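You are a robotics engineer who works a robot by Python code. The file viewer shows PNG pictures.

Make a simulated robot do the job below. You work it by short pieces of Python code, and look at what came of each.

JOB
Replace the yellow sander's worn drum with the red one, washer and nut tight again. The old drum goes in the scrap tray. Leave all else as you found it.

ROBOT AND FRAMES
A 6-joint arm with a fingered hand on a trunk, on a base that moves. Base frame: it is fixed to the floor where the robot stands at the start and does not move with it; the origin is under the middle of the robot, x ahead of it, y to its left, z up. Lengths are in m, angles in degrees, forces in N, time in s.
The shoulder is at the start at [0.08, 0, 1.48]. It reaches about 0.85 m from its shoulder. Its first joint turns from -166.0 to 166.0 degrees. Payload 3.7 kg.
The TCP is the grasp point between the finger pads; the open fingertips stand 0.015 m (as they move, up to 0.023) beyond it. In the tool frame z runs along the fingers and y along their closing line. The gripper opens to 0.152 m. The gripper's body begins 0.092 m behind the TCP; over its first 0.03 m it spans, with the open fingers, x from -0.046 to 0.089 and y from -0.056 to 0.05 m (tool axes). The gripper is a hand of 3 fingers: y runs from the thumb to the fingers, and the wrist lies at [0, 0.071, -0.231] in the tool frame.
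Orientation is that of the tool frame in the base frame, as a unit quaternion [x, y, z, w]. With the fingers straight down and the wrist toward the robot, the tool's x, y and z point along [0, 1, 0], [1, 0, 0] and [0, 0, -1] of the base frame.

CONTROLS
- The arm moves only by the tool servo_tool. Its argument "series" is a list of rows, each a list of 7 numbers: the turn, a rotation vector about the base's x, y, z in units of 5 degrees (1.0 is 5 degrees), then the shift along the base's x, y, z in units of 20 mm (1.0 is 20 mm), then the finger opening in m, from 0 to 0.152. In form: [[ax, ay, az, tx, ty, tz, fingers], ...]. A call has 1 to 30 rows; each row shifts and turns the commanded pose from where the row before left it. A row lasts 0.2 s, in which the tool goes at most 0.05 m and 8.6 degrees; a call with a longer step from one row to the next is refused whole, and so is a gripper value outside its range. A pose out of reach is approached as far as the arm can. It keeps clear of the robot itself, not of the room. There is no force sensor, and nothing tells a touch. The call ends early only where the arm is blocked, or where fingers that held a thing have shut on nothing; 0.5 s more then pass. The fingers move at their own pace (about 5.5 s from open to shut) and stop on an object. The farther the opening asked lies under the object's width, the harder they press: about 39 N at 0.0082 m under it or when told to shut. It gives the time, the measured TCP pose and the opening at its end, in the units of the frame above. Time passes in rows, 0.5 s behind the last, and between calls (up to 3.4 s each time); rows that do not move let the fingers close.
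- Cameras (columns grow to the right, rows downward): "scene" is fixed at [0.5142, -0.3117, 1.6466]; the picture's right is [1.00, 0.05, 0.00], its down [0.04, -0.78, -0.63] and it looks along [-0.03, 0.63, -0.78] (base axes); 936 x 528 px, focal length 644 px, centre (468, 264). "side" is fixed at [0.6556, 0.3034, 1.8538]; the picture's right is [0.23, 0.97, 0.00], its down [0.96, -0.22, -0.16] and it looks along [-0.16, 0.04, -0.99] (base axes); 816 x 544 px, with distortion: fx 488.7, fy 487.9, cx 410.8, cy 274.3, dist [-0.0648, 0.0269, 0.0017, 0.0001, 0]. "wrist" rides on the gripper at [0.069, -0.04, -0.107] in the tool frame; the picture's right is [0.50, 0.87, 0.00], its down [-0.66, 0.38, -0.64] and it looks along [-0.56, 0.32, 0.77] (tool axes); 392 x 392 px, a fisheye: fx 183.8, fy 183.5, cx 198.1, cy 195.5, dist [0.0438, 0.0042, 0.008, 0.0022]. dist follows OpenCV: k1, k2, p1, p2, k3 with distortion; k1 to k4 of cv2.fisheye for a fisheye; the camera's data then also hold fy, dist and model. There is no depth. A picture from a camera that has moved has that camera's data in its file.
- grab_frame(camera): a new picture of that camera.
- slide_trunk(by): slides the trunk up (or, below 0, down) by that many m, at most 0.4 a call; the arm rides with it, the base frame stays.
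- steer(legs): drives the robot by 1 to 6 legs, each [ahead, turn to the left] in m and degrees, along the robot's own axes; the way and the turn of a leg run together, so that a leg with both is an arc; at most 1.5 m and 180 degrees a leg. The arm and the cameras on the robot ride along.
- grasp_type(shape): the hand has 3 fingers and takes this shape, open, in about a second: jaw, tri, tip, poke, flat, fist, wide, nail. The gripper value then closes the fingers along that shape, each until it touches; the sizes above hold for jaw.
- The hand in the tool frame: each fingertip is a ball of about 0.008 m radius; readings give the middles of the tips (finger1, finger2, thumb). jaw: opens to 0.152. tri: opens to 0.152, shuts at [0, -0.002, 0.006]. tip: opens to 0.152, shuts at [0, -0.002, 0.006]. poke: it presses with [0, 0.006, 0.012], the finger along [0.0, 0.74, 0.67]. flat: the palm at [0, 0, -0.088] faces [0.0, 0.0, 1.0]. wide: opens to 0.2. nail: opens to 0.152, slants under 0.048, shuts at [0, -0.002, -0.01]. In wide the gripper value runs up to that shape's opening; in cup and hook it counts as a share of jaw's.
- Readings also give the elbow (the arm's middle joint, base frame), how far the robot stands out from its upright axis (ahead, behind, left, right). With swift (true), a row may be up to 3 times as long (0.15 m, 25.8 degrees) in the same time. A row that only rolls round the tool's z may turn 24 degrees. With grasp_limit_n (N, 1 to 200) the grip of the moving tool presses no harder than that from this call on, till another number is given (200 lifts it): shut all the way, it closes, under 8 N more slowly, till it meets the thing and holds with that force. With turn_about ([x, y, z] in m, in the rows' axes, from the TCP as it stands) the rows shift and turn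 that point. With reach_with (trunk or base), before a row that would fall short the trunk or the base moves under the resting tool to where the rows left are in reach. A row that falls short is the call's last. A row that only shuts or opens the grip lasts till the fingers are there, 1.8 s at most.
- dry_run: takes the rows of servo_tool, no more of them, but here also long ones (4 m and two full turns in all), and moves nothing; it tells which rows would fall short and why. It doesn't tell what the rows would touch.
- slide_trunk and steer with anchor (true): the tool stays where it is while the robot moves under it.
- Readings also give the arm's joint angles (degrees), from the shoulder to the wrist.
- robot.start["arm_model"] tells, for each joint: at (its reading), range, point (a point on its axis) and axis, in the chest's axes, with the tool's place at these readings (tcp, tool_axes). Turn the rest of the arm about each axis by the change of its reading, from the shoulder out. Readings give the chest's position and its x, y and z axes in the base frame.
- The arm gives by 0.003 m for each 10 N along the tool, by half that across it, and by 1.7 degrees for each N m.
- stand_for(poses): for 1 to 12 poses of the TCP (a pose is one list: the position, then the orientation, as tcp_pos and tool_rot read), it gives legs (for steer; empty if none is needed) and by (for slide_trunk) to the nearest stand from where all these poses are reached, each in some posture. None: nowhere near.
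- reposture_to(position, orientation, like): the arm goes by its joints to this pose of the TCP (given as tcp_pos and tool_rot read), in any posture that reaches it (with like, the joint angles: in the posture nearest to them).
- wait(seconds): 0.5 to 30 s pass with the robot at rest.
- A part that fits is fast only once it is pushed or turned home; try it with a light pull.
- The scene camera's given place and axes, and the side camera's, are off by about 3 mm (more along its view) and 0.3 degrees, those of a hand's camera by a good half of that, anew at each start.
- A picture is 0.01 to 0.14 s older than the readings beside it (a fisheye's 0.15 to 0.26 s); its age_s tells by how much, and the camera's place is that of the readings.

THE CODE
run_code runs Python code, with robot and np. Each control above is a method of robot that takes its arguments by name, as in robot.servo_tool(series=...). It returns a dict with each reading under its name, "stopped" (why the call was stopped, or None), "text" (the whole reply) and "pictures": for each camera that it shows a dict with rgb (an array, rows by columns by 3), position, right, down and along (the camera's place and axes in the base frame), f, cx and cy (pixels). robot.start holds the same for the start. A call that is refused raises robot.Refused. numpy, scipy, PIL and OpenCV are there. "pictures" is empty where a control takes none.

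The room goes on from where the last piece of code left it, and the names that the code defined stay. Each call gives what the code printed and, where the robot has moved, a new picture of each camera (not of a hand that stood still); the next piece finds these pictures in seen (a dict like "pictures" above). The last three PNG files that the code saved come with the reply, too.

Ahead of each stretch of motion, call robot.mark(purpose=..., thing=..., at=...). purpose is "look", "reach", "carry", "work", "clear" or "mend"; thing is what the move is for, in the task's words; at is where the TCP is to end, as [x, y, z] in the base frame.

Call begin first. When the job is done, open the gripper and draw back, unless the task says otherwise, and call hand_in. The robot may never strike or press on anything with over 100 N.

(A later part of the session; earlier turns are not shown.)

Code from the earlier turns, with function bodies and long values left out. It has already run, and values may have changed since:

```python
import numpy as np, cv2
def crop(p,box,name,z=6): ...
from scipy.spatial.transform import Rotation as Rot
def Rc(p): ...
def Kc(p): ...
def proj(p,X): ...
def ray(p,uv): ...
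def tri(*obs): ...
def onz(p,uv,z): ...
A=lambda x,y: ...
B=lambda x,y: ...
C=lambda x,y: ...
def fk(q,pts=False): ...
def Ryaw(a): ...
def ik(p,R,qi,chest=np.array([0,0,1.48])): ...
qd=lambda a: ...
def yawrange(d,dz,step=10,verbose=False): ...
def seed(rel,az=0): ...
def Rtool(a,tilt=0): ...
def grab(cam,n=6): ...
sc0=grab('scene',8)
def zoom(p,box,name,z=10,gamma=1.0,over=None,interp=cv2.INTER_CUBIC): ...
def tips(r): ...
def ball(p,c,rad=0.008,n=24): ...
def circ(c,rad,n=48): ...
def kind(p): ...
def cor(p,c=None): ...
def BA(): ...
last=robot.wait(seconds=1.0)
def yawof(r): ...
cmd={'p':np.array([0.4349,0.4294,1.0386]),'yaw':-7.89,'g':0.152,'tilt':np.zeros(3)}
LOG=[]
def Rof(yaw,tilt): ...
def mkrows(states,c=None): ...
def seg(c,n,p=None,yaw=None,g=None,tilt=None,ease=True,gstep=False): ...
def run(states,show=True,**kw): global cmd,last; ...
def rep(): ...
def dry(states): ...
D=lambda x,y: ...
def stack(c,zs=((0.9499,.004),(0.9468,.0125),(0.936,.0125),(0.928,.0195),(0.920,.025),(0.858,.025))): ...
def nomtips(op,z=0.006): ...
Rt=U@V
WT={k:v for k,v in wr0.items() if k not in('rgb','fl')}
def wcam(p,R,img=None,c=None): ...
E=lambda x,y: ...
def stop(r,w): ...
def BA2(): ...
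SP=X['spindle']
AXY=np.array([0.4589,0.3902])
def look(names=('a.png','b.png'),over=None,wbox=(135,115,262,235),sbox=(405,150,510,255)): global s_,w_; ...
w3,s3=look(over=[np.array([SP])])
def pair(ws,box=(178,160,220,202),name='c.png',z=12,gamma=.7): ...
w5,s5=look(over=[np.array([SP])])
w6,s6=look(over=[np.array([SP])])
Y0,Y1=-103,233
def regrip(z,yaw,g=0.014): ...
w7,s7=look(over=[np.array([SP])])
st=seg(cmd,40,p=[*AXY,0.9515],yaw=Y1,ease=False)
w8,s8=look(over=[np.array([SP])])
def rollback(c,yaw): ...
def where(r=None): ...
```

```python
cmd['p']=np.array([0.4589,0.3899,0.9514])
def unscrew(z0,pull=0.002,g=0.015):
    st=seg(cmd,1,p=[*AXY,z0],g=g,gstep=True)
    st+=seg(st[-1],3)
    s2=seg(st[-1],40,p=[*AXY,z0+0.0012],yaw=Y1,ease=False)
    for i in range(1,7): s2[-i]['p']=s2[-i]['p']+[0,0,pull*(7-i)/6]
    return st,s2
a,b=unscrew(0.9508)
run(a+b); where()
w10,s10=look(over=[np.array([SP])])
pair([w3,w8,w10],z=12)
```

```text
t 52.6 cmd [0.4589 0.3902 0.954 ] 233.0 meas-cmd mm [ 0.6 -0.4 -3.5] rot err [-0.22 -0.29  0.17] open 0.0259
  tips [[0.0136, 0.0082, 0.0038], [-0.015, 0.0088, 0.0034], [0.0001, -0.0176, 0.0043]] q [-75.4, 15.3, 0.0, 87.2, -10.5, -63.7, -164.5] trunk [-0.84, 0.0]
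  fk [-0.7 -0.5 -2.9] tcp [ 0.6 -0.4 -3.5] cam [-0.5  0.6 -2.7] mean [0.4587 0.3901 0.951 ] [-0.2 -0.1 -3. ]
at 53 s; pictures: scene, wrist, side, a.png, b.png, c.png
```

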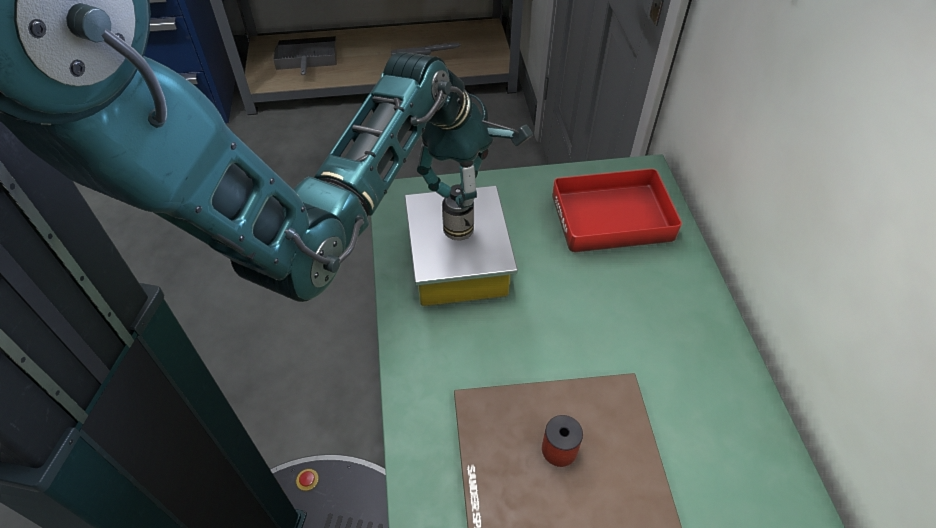

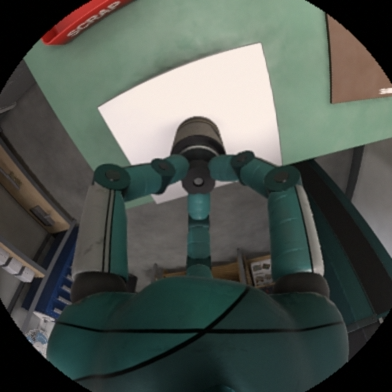

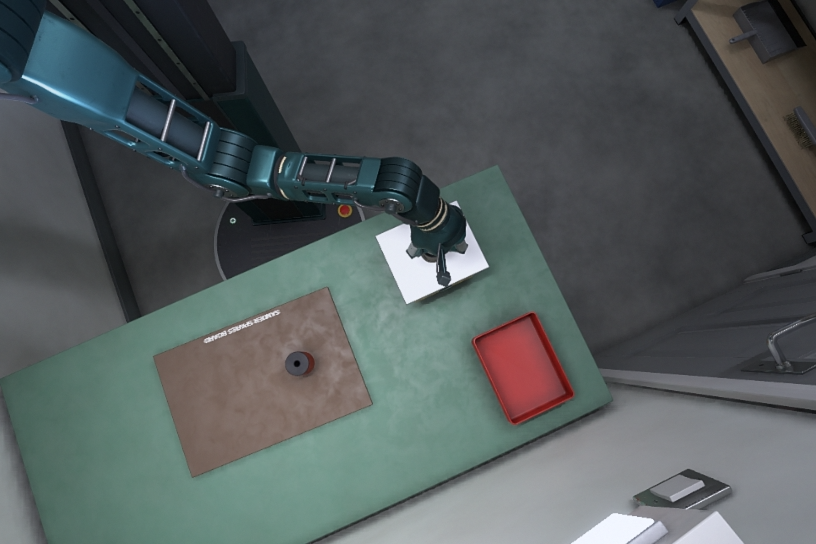

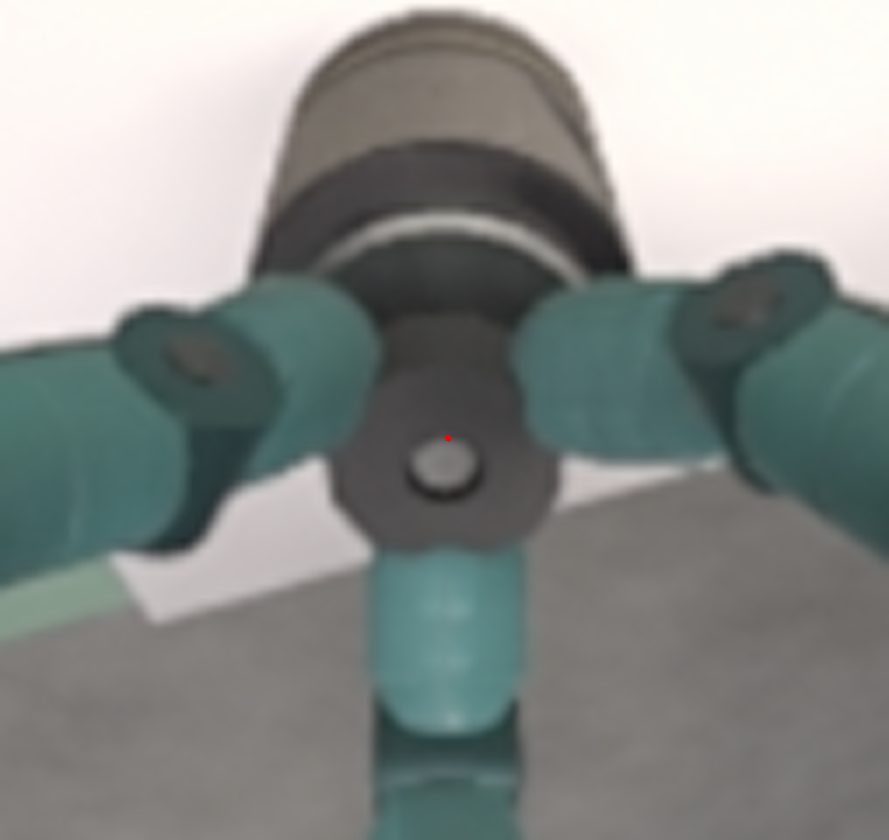

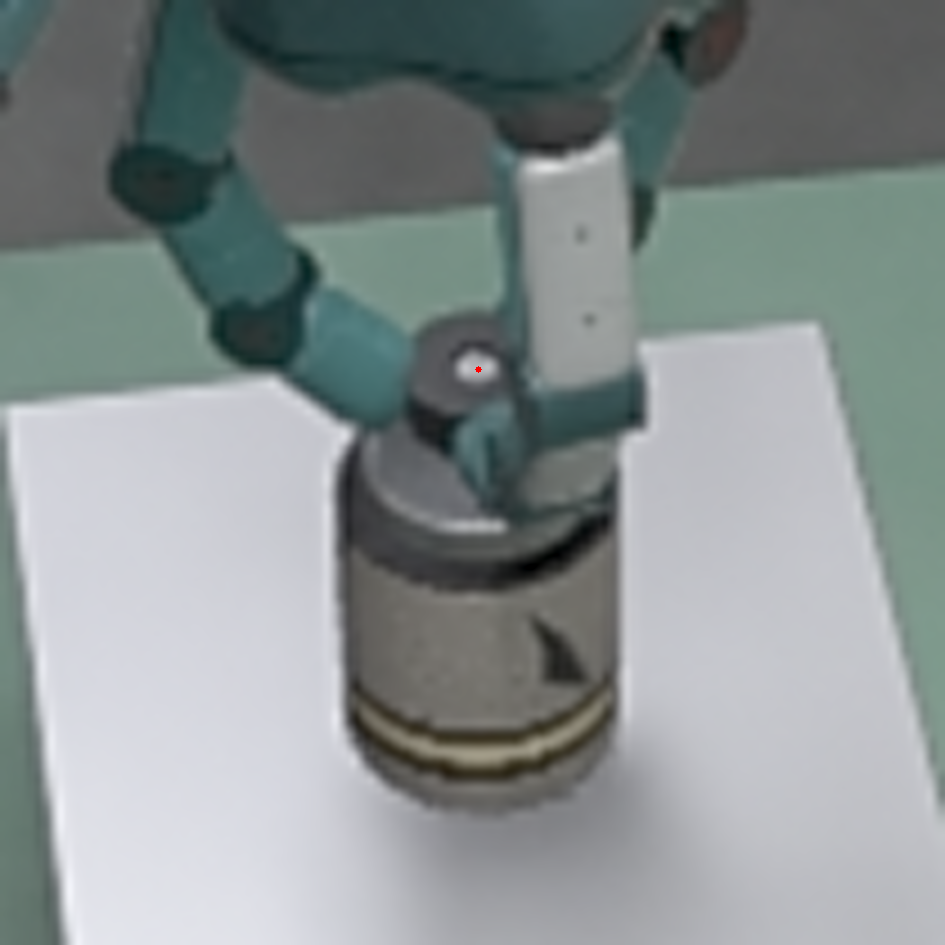

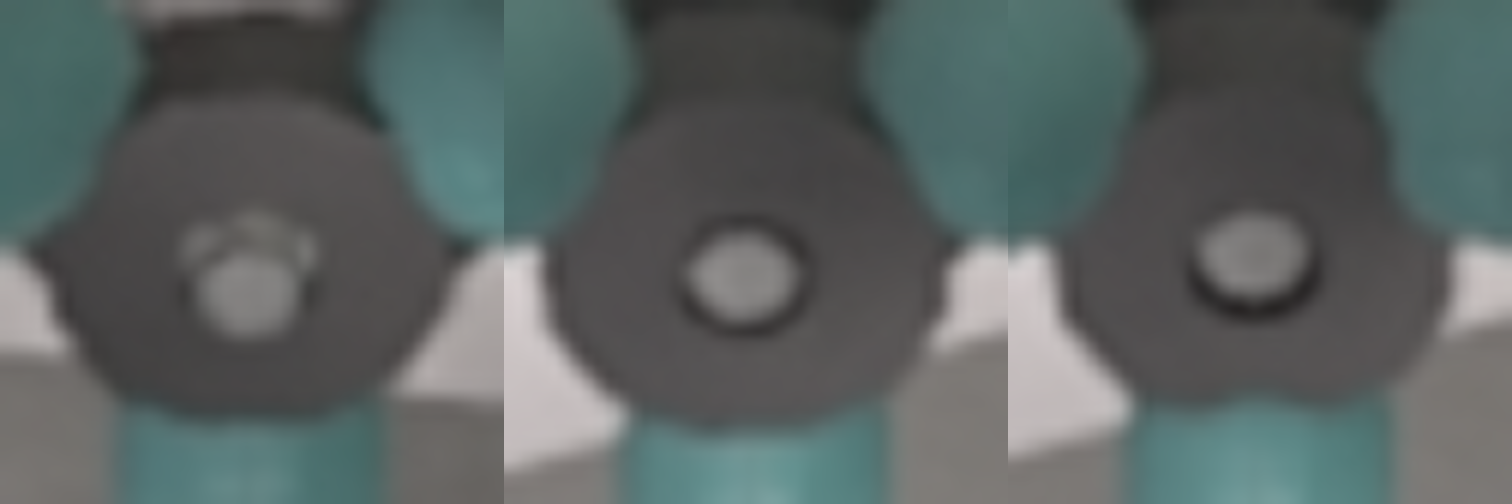

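```python
def nutedge(sp):
    g=sp['fl'][174:192,456:460]; c=(g[...,1]-g[...,0]).mean(1); l=g[...,1].mean(1)
    return c.round(0),l.round(0)
def stroke(z0):
    run(rollback(cmd,Y0),show=False)
    if last['stopped']: return
    m=where(); cmd['p']=np.r_[cmd['p'][:2]+0.4*(m-cmd['p'])[:2],m[2]]
    a,b=unscrew(z0,g=0.016)
    run(a+b); where()
stroke(0.9500)
w11,s11=look(over=[np.array([SP])])
pair([w8,w10,w11],z=12)
for q in(s3,s5,s8,s10,s11): print(nutedge(q)[1])
```

```text
fk [-1.3  0.  -2.6] tcp [-0.5  1.1 -2.4] cam [-2.1  0.9 -2.2] mean [0.4576 0.3909 0.9516] [-1.3  0.7 -2.4]
t 68.7 cmd [0.4589 0.3902 0.9532] 233.0 meas-cmd mm [-0.2 -0.2 -1.8] rot err [-0.15 -0.07  0.28] open 0.0248
  tips [[0.0138, 0.0082, 0.0043], [-0.0149, 0.0088, 0.0047], [-0.0001, -0.0183, 0.0059]] q [-75.1, 15.2, 0.0, 87.2, -9.9, -63.7, -164.8] trunk [-0.84, 0.0]
  fk [-0.9 -0.9 -3.1] tcp [-0.2 -0.2 -1.8] cam [-1.6 -1.4 -2.9] mean [0.458  0.3894 0.9506] [-0.9 -0.8 -2.6]
[ 31.  29.  52.  61.  54.  54.  52.  52.  52.  50.  48.  49.  53.  51.  51.  88. 149. 140.]
[ 91.  94.  95.  97.  97. 100. 103. 104. 103. 103. 106.  82.  56.  54.  57.  90. 142. 141.]
[115. 116. 116. 116. 116. 115. 115. 115. 114. 116. 116.  61.  51.  53.  51.  88. 156. 144.]
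[117. 116. 116. 115. 114. 114. 114. 113. 114. 115.  83.  53.  54.  53.  36.  84. 152. 141.]
[116. 116. 115. 115. 114. 114. 113. 114. 115. 109.  58.  52.  55.  52.  27.  88. 155. 115.]
at 69 s; pictures: scene, wrist, side, a.png, b.png, c.png
```

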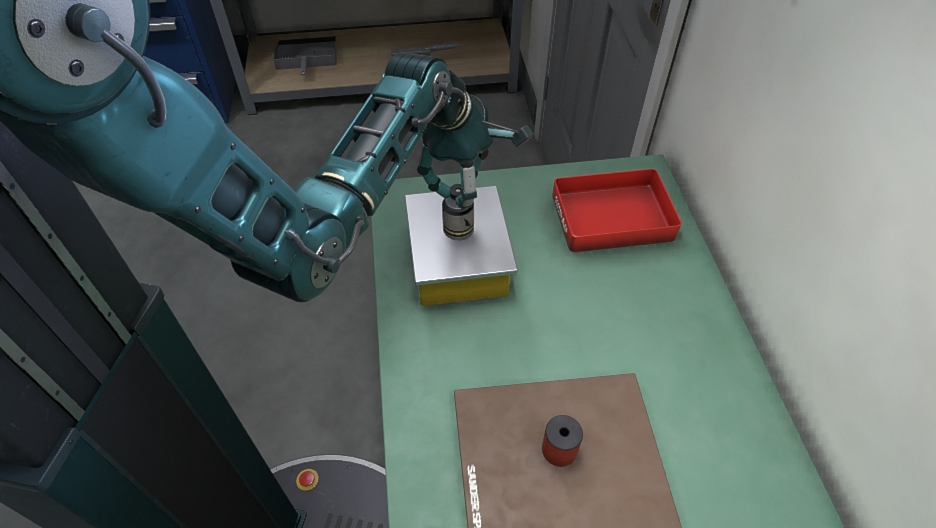

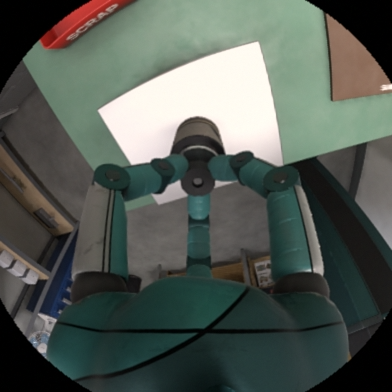

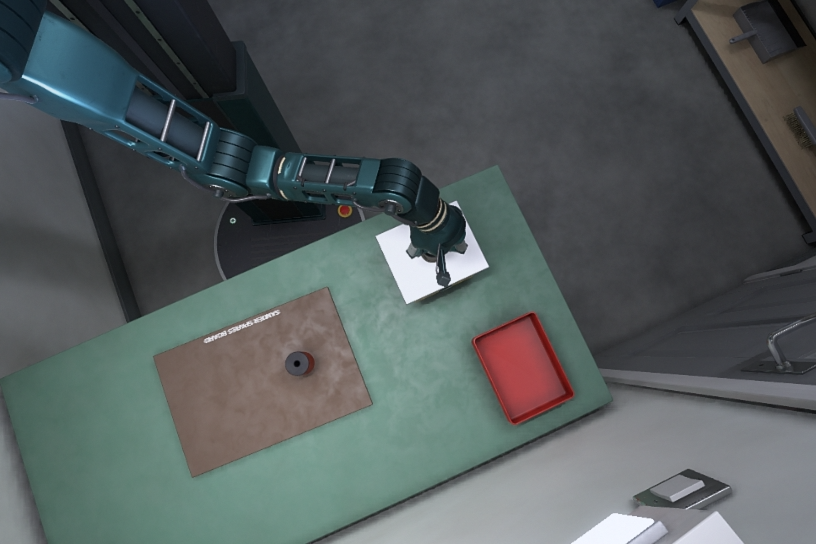

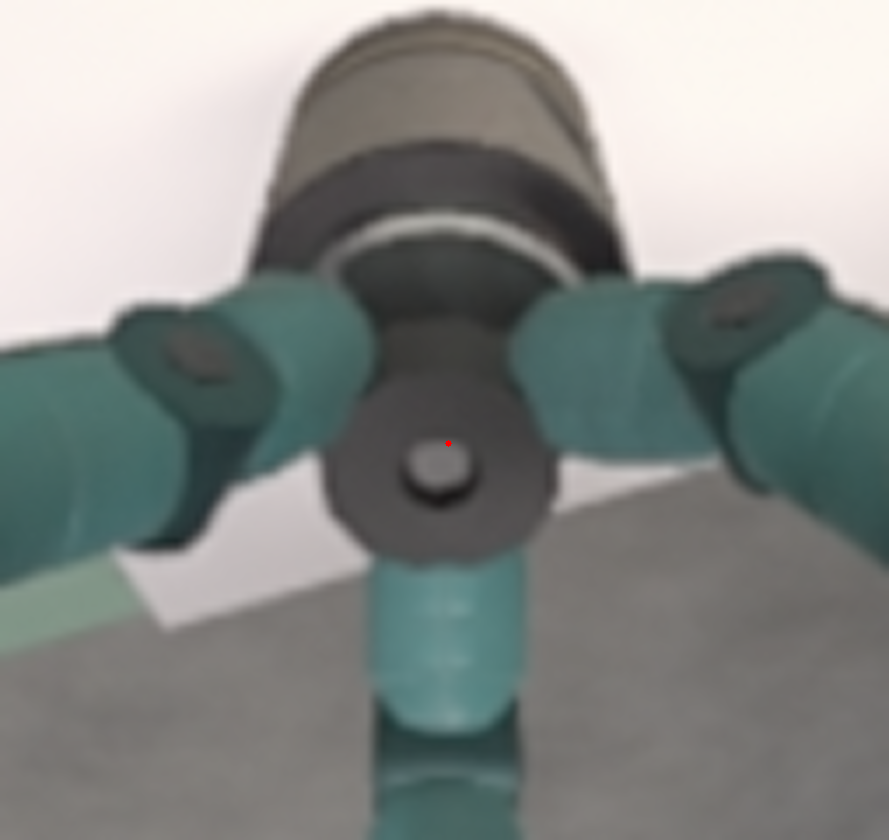

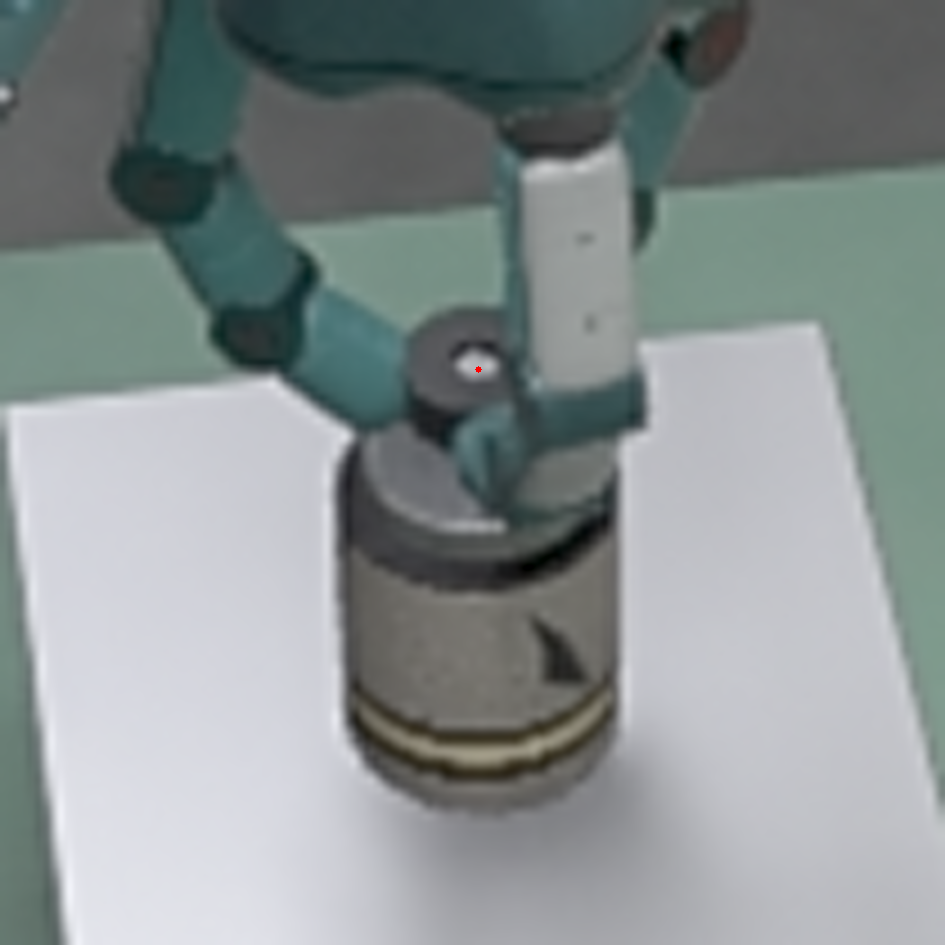

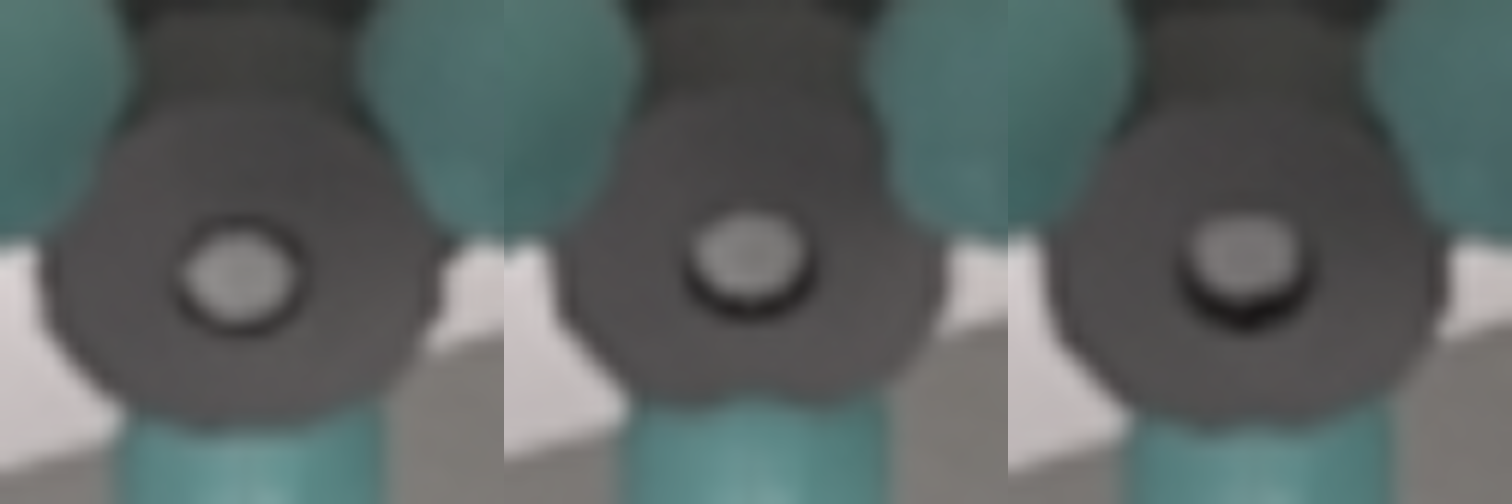

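```python
def nuttop(sp):
    g=sp['fl'][172:192,456:460,1].mean(1); i=int(np.argmax(g<70))
    bg=np.median(g[max(0,i-5):i-2]); 
    e=172+i-2+np.clip((g[i-2:i+2]-53)/(bg-53),-.1,1.1).sum()
    return 0.9481+(185.6-e)*0.00217
print([round(nuttop(q),4) for q in(s5,s8,s10,s11)])
zn=nuttop(s11); NS=4; WS=[w11]
def more(n):
    global zn,NS
    for k in range(n):
        stroke(zn-0.0007); NS+=1
        w,q=look(over=[np.array([SP])]); WS.append(w)
        z=nuttop(q); print('stroke',NS,'nut top',round(z,4),'rise',round((z-zn)*1000,2))
        d=z-zn; zn=z
        if last['stopped'] or not 0.0007<d<0.0017: break
    pair(WS[-3:],z=12)
more(2)
```

```text
[np.float64(0.982), np.float64(0.982), np.float64(0.982), np.float64(0.982)]
  fk [-0.5 -0.8 -0.1] tcp [-0.6  0.2  0.6] cam [ 0.1 -0.8  1. ] mean [0.4586 0.3897 0.9537] [-0.3 -0.5  0.5]
t 79.0 cmd [0.4589 0.3902 0.9845] 233.0 meas-cmd mm [-0.4  2.3 -6.2] rot err [  0.32   0.05 131.62] open 0.0151
  tips [[0.0139, 0.0082, 0.0052], [-0.014, 0.0082, 0.0061], [-0.0003, -0.0157, 0.0057]] q [-65.8, 37.0, 0.0, 56.4, 35.0, -115.4, 62.4] trunk [-0.84, 0.0]
  fk [ 0.9  2.4 -5.3] tcp [-0.4  2.3 -6.2] cam [ 1.   1.1 -5.3] mean [0.4594 0.3921 0.9789] [ 0.5  1.9 -5.6]
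stroke 5 nut top 0.982 rise 0.0
at 79 s; pictures: scene, wrist, side, a.png, b.png, c.png
```

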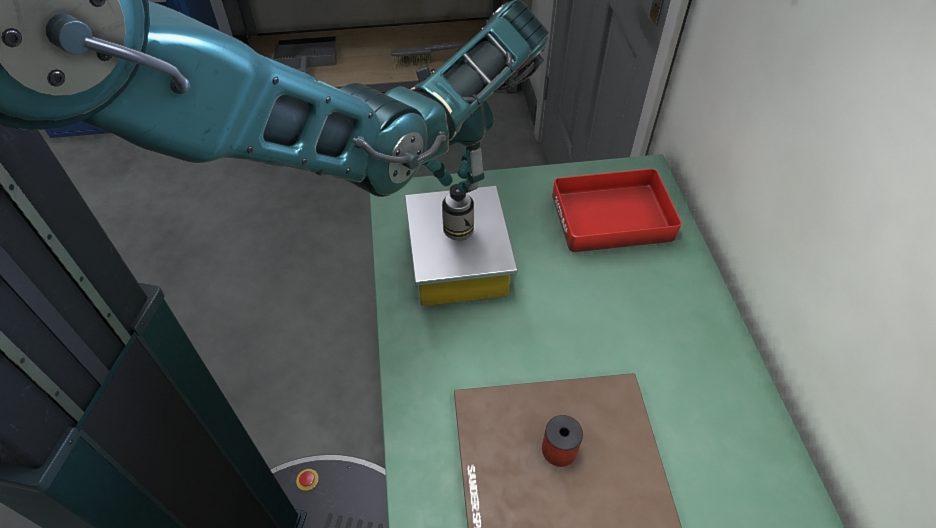

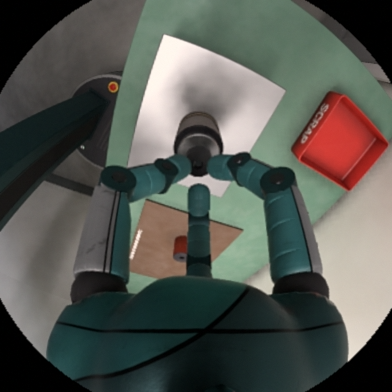

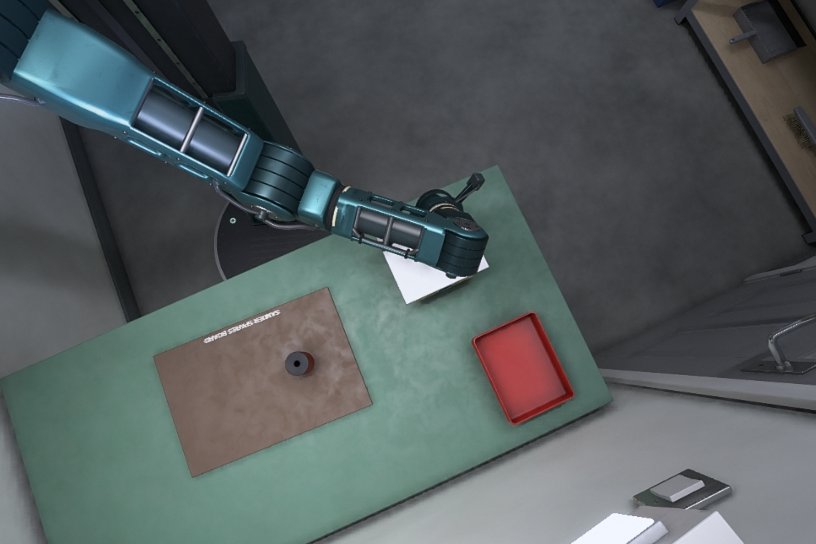

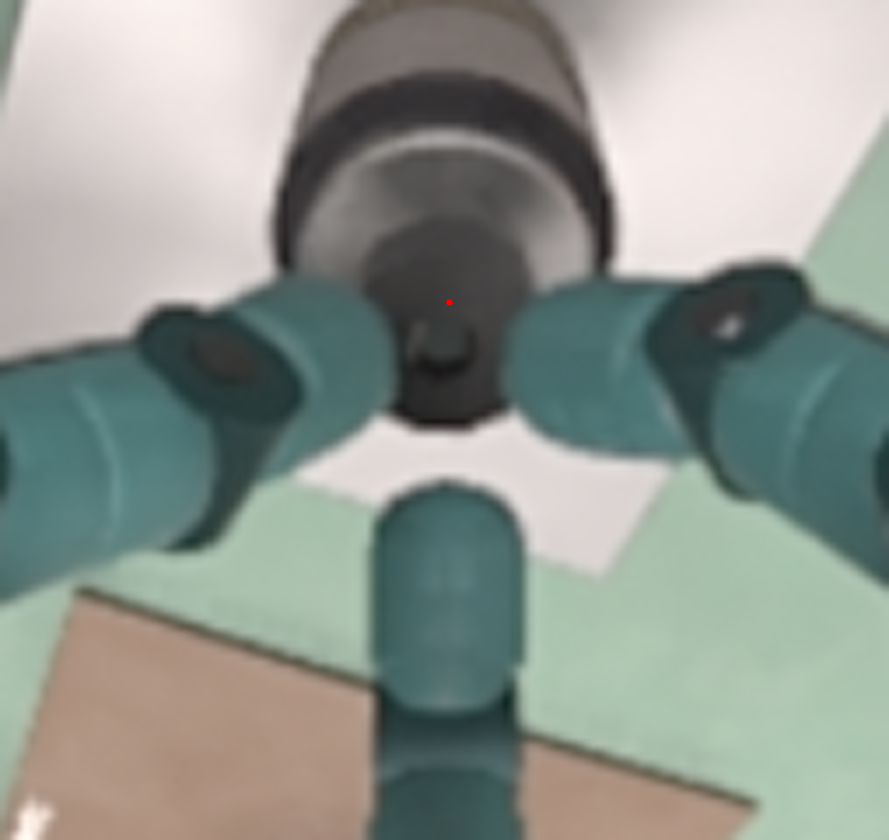

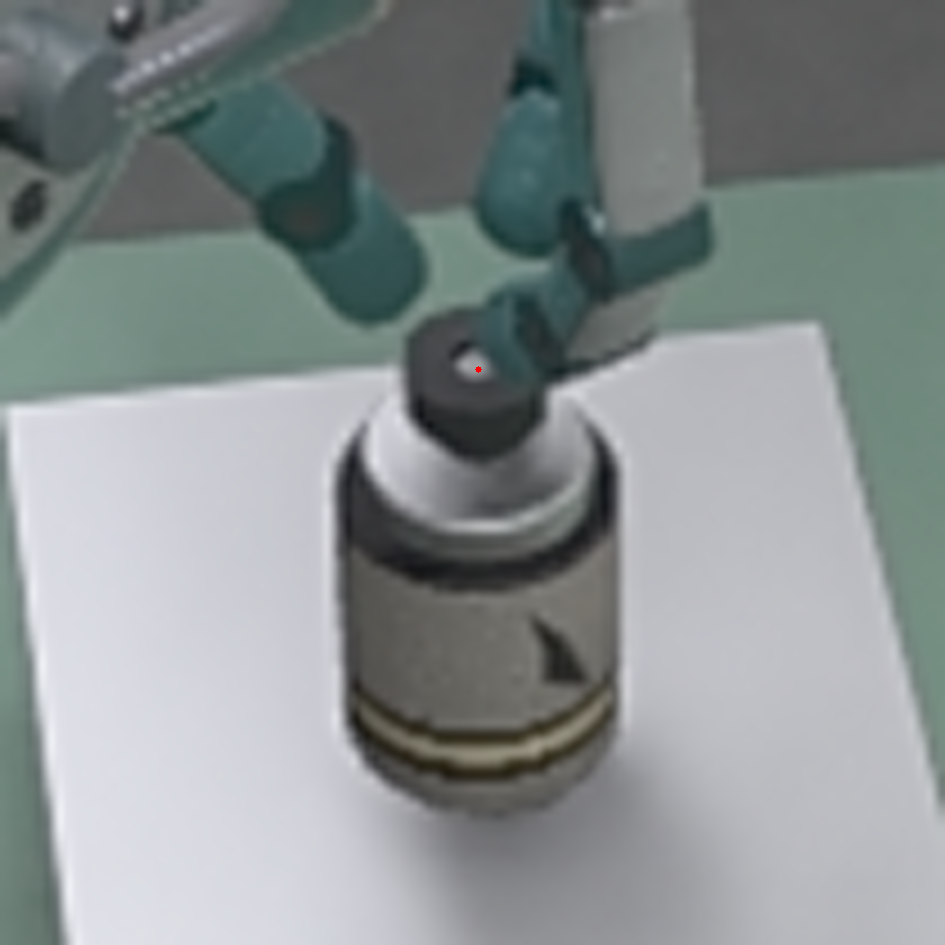

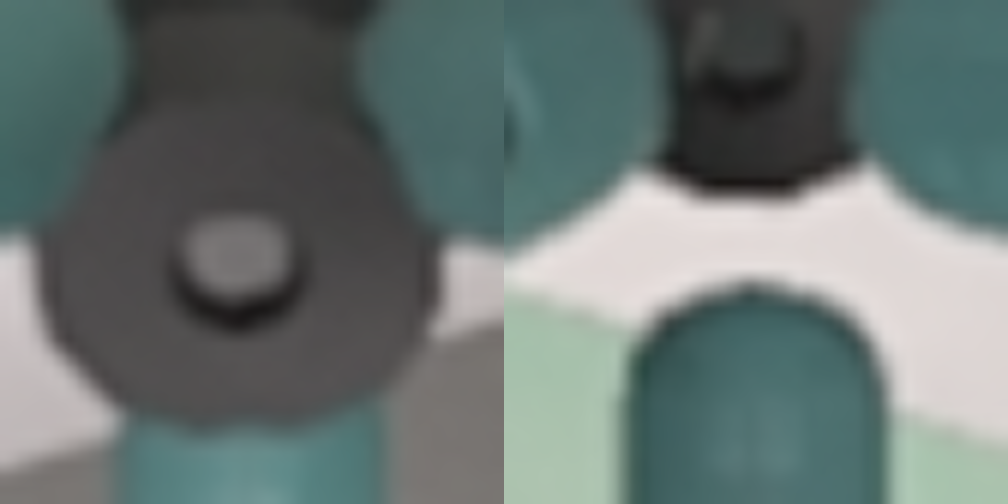

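```python
print(LOG[-2][1]['text']); print(LOG[-1][1]['text']); print(last.keys())
def nuttop(sp):
    g=sp['fl'][175:192,456:460,1].mean(1); i=int(np.argmax(g<70))
    if i<2: return None
    bg=115. if i<4 else np.median(g[max(0,i-5):i-2]); 
    e=175+i-2+np.clip((g[i-2:i+2]-53)/(bg-53),-.1,1.1).sum()
    return float(0.9481+(185.6-e)*0.00217)
print([nuttop(q) for q in(sc0,s5,s8,s10,s11)])
print(s11['fl'][165:192,456:460,1].mean(1).round())
w=robot.grab_frame(camera='wrist')['pictures']['wrist']; Rn=Rc(w).T@Rt
for R in (Rn,Rot.from_quat(last['tool_rot']).as_matrix()):
    y=np.degrees(np.arctan2(R[1,1],R[0,1])); print(y,np.degrees(Rot.from_matrix(R@Ryaw(y).T).as_rotvec()))
```

```text
clock: 78.6
tcp_pos: [0.4587, 0.393, 0.9778]
tool_rot: [0.685, 0.729, -0.001, -0.001]
opening: 0.0151
shape: jaw
fingertips: [[0.0139, 0.0082, 0.0052], [-0.014, 0.0082, 0.0061], [-0.0003, -0.0157, 0.0057]]
joint angles: [-65.8, 36.6, 0.0, 57.3, 35.4, -115.1, 63.6]
elbow: [0.3893, 0.1691, 1.2281]
out of reach, approached as far as the arm can: row 17 (row 17: joint 5 at its end (1 is at the shoulder); short by 0.002 m and 3.0 degrees)
joints allow a turn about the tool's z of: [110.0, 0.0]
trunk travel left (down, up): [-0.84, 0.0]
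robot x, y, heading: [0.1857, -0.0148, -7.7]
stands out: [0.338, 0.268, 0.524, 0.304]
chest position: [0.1877, -0.0123, 1.4803]
chest axes: [[0.9905, -0.1376, 0.0], [0.1376, 0.9905, -0.0005], [0.0001, 0.0005, 1.0]]
clock: 79.0
tcp_pos: [0.4585, 0.3925, 0.9783]
tool_rot: [0.678, 0.735, -0.001, -0.002]
opening: 0.0151
shape: jaw
fingertips: [[0.0139, 0.0082, 0.0052], [-0.014, 0.0082, 0.0061], [-0.0003, -0.0157, 0.0057]]
joint angles: [-65.8, 37.0, 0.0, 56.4, 35.0, -115.4, 62.4]
elbow: [0.3905, 0.1742, 1.227]
out of reach, approached as far as the arm can: row 1 (row 1: joint 5 at its end (1 is at the shoulder); short by 0.001 m and 7.0 degrees)
joints allow a turn about the tool's z of: [110.0, 0.0]
trunk travel left (down, up): [-0.84, 0.0]
robot x, y, heading: [0.1857, -0.0148, -7.7]
stands out: [0.339, 0.268, 0.523, 0.304]
chest position: [0.1877, -0.0117, 1.4803]
chest axes: [[0.9905, -0.1376, 0.0], [0.1376, 0.9905, -0.0001], [0.0, 0.0001, 1.0]]
dict_keys(['stopped', 'text', 'clock', 'tcp_pos', 'tool_rot', 'opening', 'shape', 'fingertips', 'joint angles', 'elbow', 'out of reach, approached as far as the arm can', "joints allow a turn about the tool's z of", 'trunk travel left (down, up)', 'robot x, y, heading', 'stands out', 'chest position', 'chest axes', 'pictures'])
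[0.9452010250696379, 0.9478381652892562, 0.9491208663967612, 0.9504308283378747, 0.9515302118294361]
[ 60.  60.  61.  62.  61.  60.  59.  63. 105. 116. 116. 115. 115. 114. 114. 113. 114. 115. 109.  58.  52.  55.  52.  27.  88. 155. 115.]
4.670540905910536 [0.1399 0.2477 0.0015]
4.620274248731337 [ 0.0712  0.2462 -0.0002]
at 79 s; pictures: none, as the robot has not moved
```

```python
SHORT='out of reach, approached as far as the arm can'
class Halt(Exception): pass
def run(states,show=True,**kw):
    global cmd,last
    for i in range(0,len(states),30):
        part=states[i:i+30]
        t=robot.dry_run(series=mkrows(part))['text']
        if not t.startswith('every row'): raise Halt('dry: '+t)
        last=robot.servo_tool(series=mkrows(part),**kw)
        cmd=dict(part[-1])
        LOG.append((dict(cmd),{k:v for k,v in last.items() if k!='pictures'}))
        if last['stopped'] or SHORT in last: raise Halt(last['text'])
    if show: rep()
    return last
cmd={'p':np.array([0.4592,0.3923,0.9788]),'yaw':4.65,'g':0.016,'tilt':np.array([0.1,0.25,0])}
robot.mark(purpose="mend",thing="nut",at=[*AXY,0.951])
st=seg(cmd,20,p=[*AXY,0.9512],yaw=Y0,tilt=[0,0,0],g=0.038,gstep=True)
run(st); m=where()
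w12,s12=look(over=[np.array([SP])])
```

```text
t 83.2 cmd [0.4589 0.3902 0.9512] -103.0 meas-cmd mm [ 1.2  0.7 -1. ] rot err [ 0.03  0.23 -0.09] open 0.0373
  tips [[0.0244, 0.0139, 0.0059], [-0.0232, 0.014, 0.0068], [-0.0004, -0.0267, 0.0055]] q [-70.7, 15.5, 0.0, 86.8, 10.3, -63.6, 164.5] trunk [-0.84, 0.0]
  fk [0.7 1.  0.7] tcp [ 1.2  0.7 -1. ] cam [-1.5 -0.8  1.3] mean [0.459  0.3905 0.9515] [0.1 0.3 0.3]
at 83 s; pictures: scene, wrist, side, a.png, b.png
```

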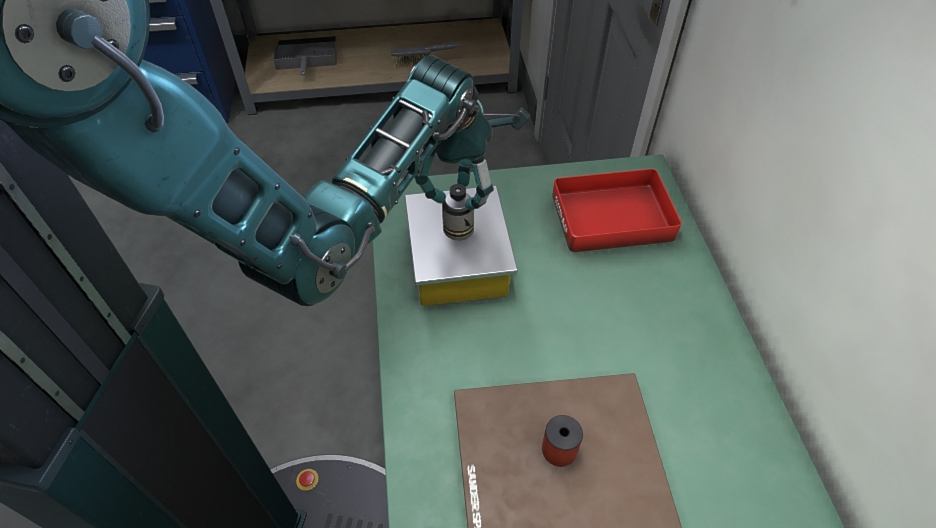

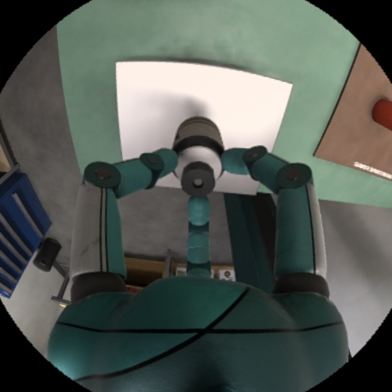

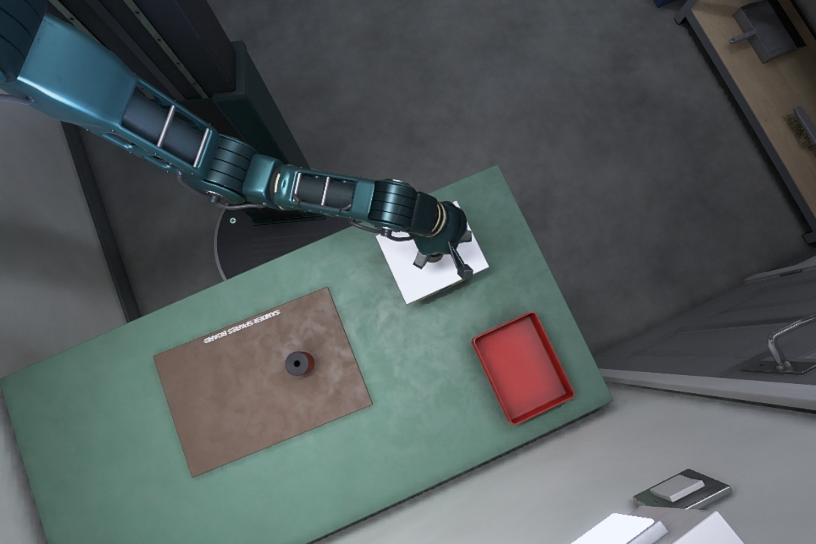

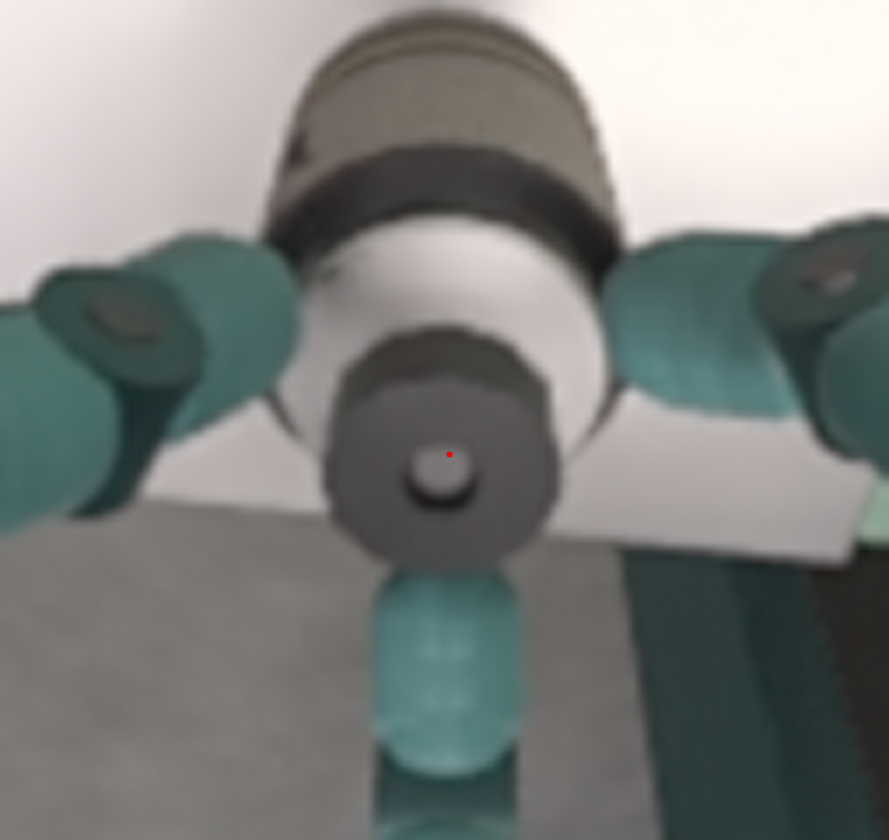

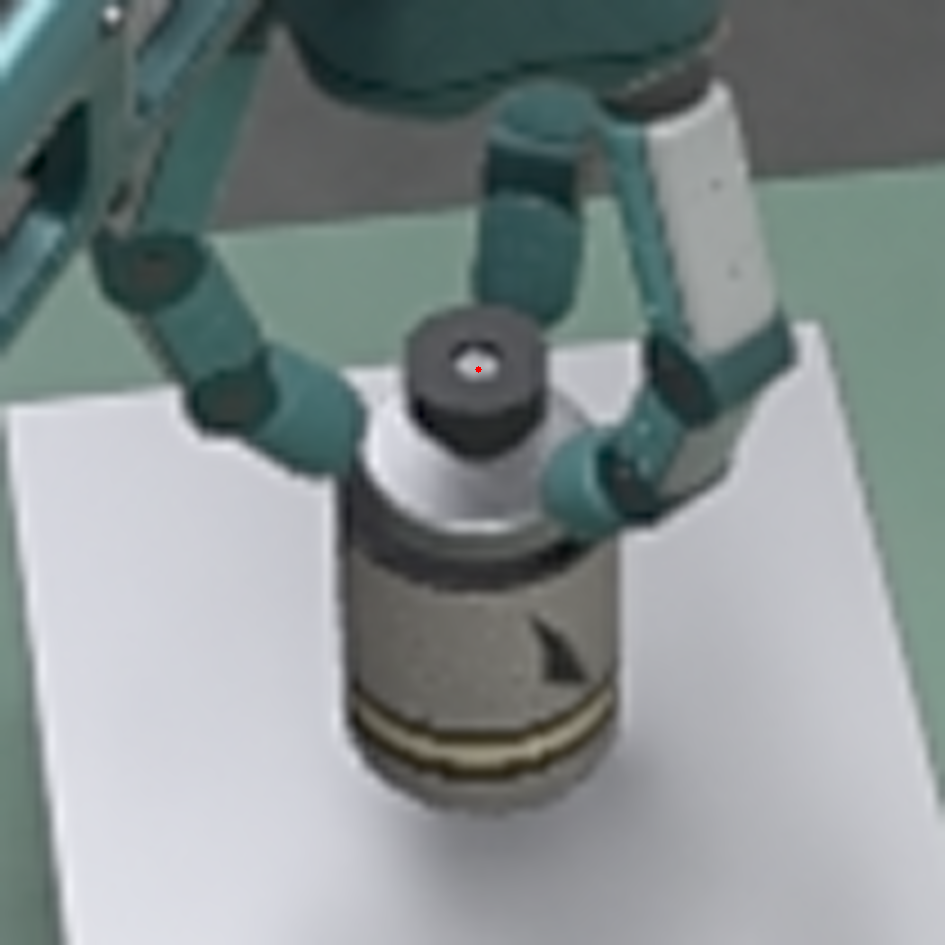

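```python
robot.mark(purpose="work",thing="nut",at=[*AXY,0.954])
cmd['p']=np.array([0.4589,0.3900,0.9514])
a,b=unscrew(0.9512,g=0.016)
run(a+b); where()
w13,s13=look(over=[np.array([SP])]); zn=nuttop(s13); print(zn)
WS=[w11,w13]; NS=5; pair(WS,z=12)
```

```text
t 93.5 cmd [0.4589 0.3902 0.9544] 233.0 meas-cmd mm [-0.3  0.4 -2.5] rot err [-0.07 -0.22  0.17] open 0.023
  tips [[0.0154, 0.0079, 0.0052], [-0.0163, 0.0091, 0.0056], [0.0003, -0.0169, 0.0055]] q [-75.2, 15.5, 0.0, 87.3, -10.2, -64.1, -164.6] trunk [-0.84, 0.0]
  fk [ 0.5 -0.7 -0.5] tcp [-0.3  0.4 -2.5] cam [ 0.4  0.9 -0.7] mean [0.4591 0.3904 0.9531] [ 0.2  0.2 -1.3]
0.9553398551912569
at 93 s; pictures: scene, wrist, side, a.png, b.png, c.png
```

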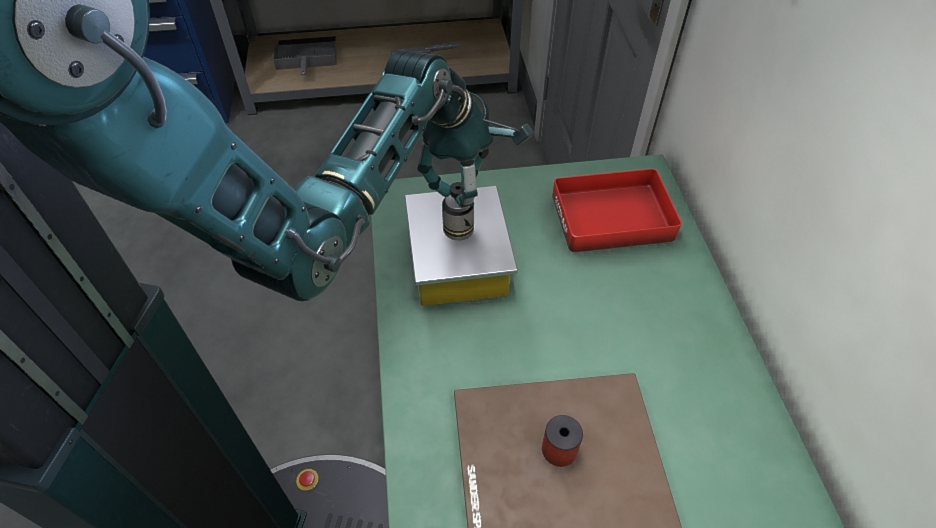

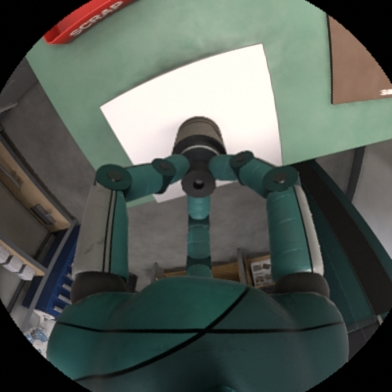

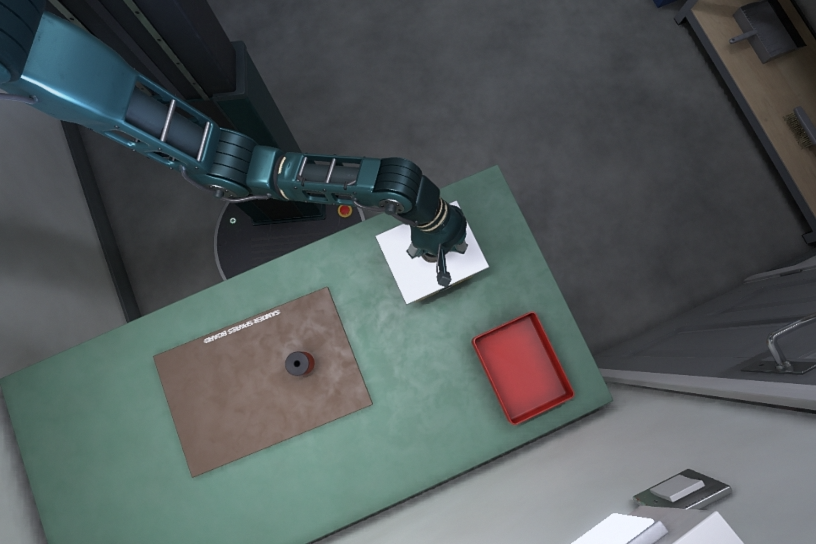

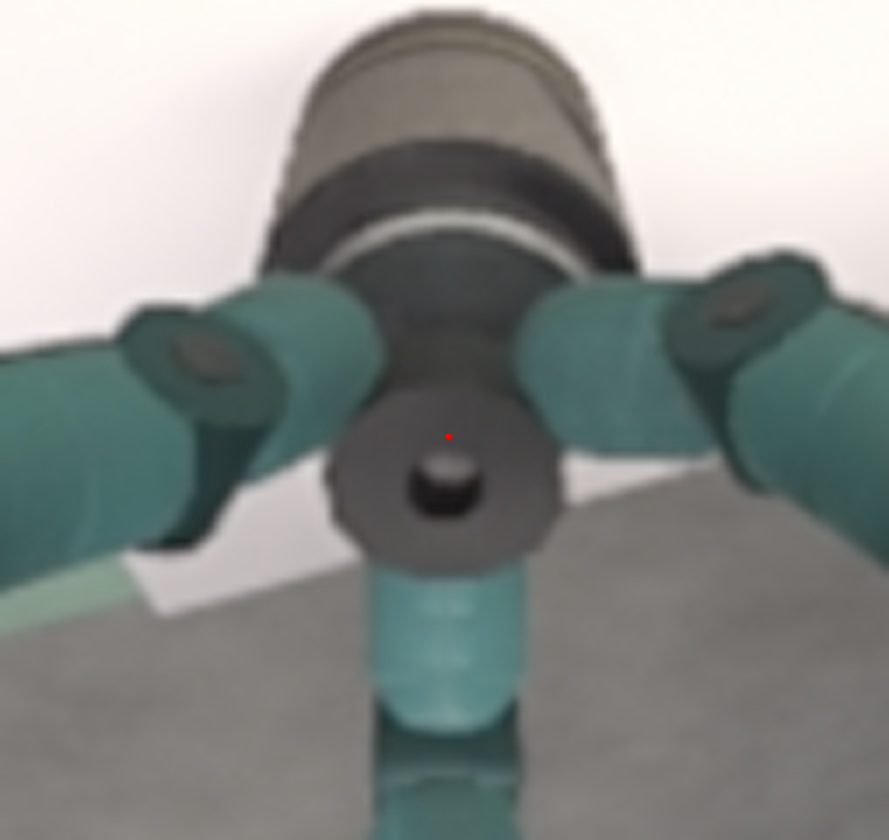

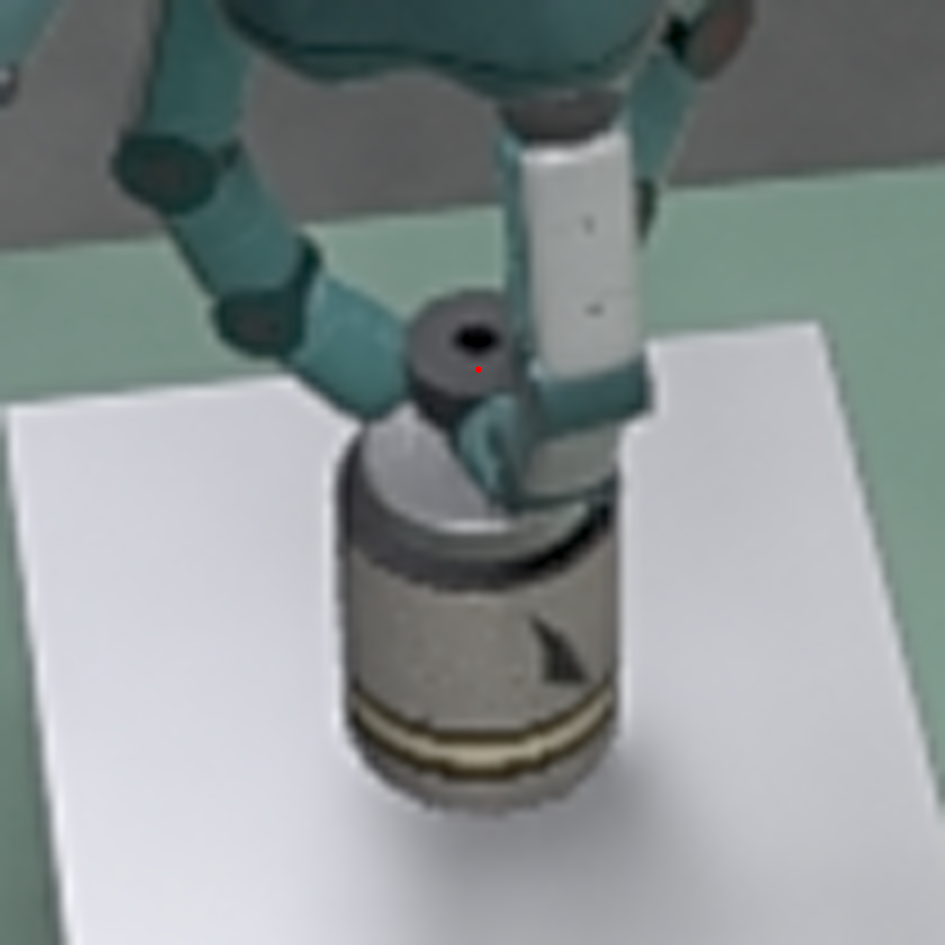

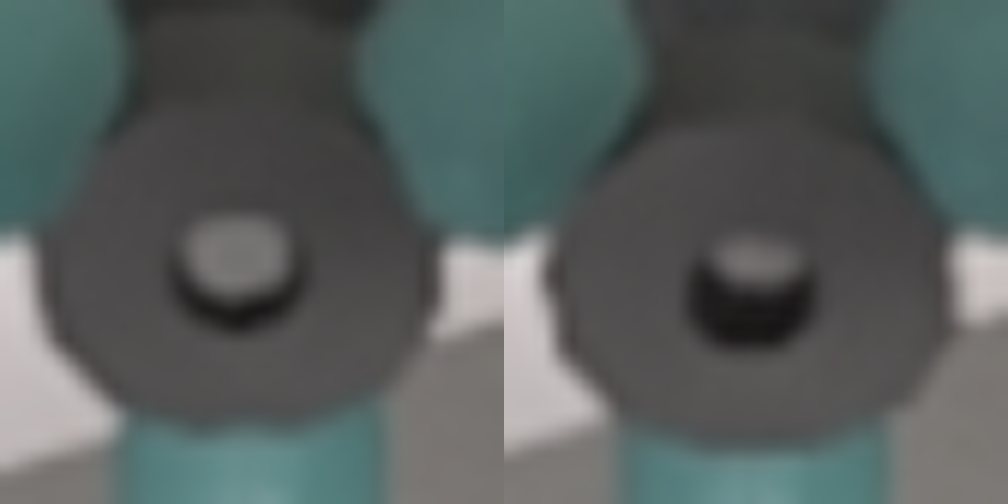

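```python
PARK=np.array([0.525,0.115])
robot.mark(purpose="carry",thing="nut",at=[*PARK,0.781])
st=seg(cmd,8,p=[*AXY,0.990])
run(st); where()
w14,s14=look(over=[np.array([SP])],wbox=(135,90,262,220),sbox=(410,140,510,250))
```

```text
t 95.6 cmd [0.4589 0.3902 0.99  ] 233.0 meas-cmd mm [ 0.7  0.7 -2.1] rot err [-0.11  0.04 -0.09] open 0.0231
  tips [[0.0146, 0.0082, 0.0044], [-0.0163, 0.0091, 0.0056], [0.0003, -0.0169, 0.0055]] q [-75.1, 16.4, 0.0, 93.7, -9.7, -71.3, -165.8] trunk [-0.84, 0.0]
  fk [ 1.  -1.1 -0.9] tcp [ 0.7  0.7 -2.1] cam [ 0.1 -0.6 -2.1] mean [0.4595 0.3899 0.9883] [ 0.6 -0.3 -1.7]
at 96 s; pictures: scene, wrist, side, a.png, b.png
```

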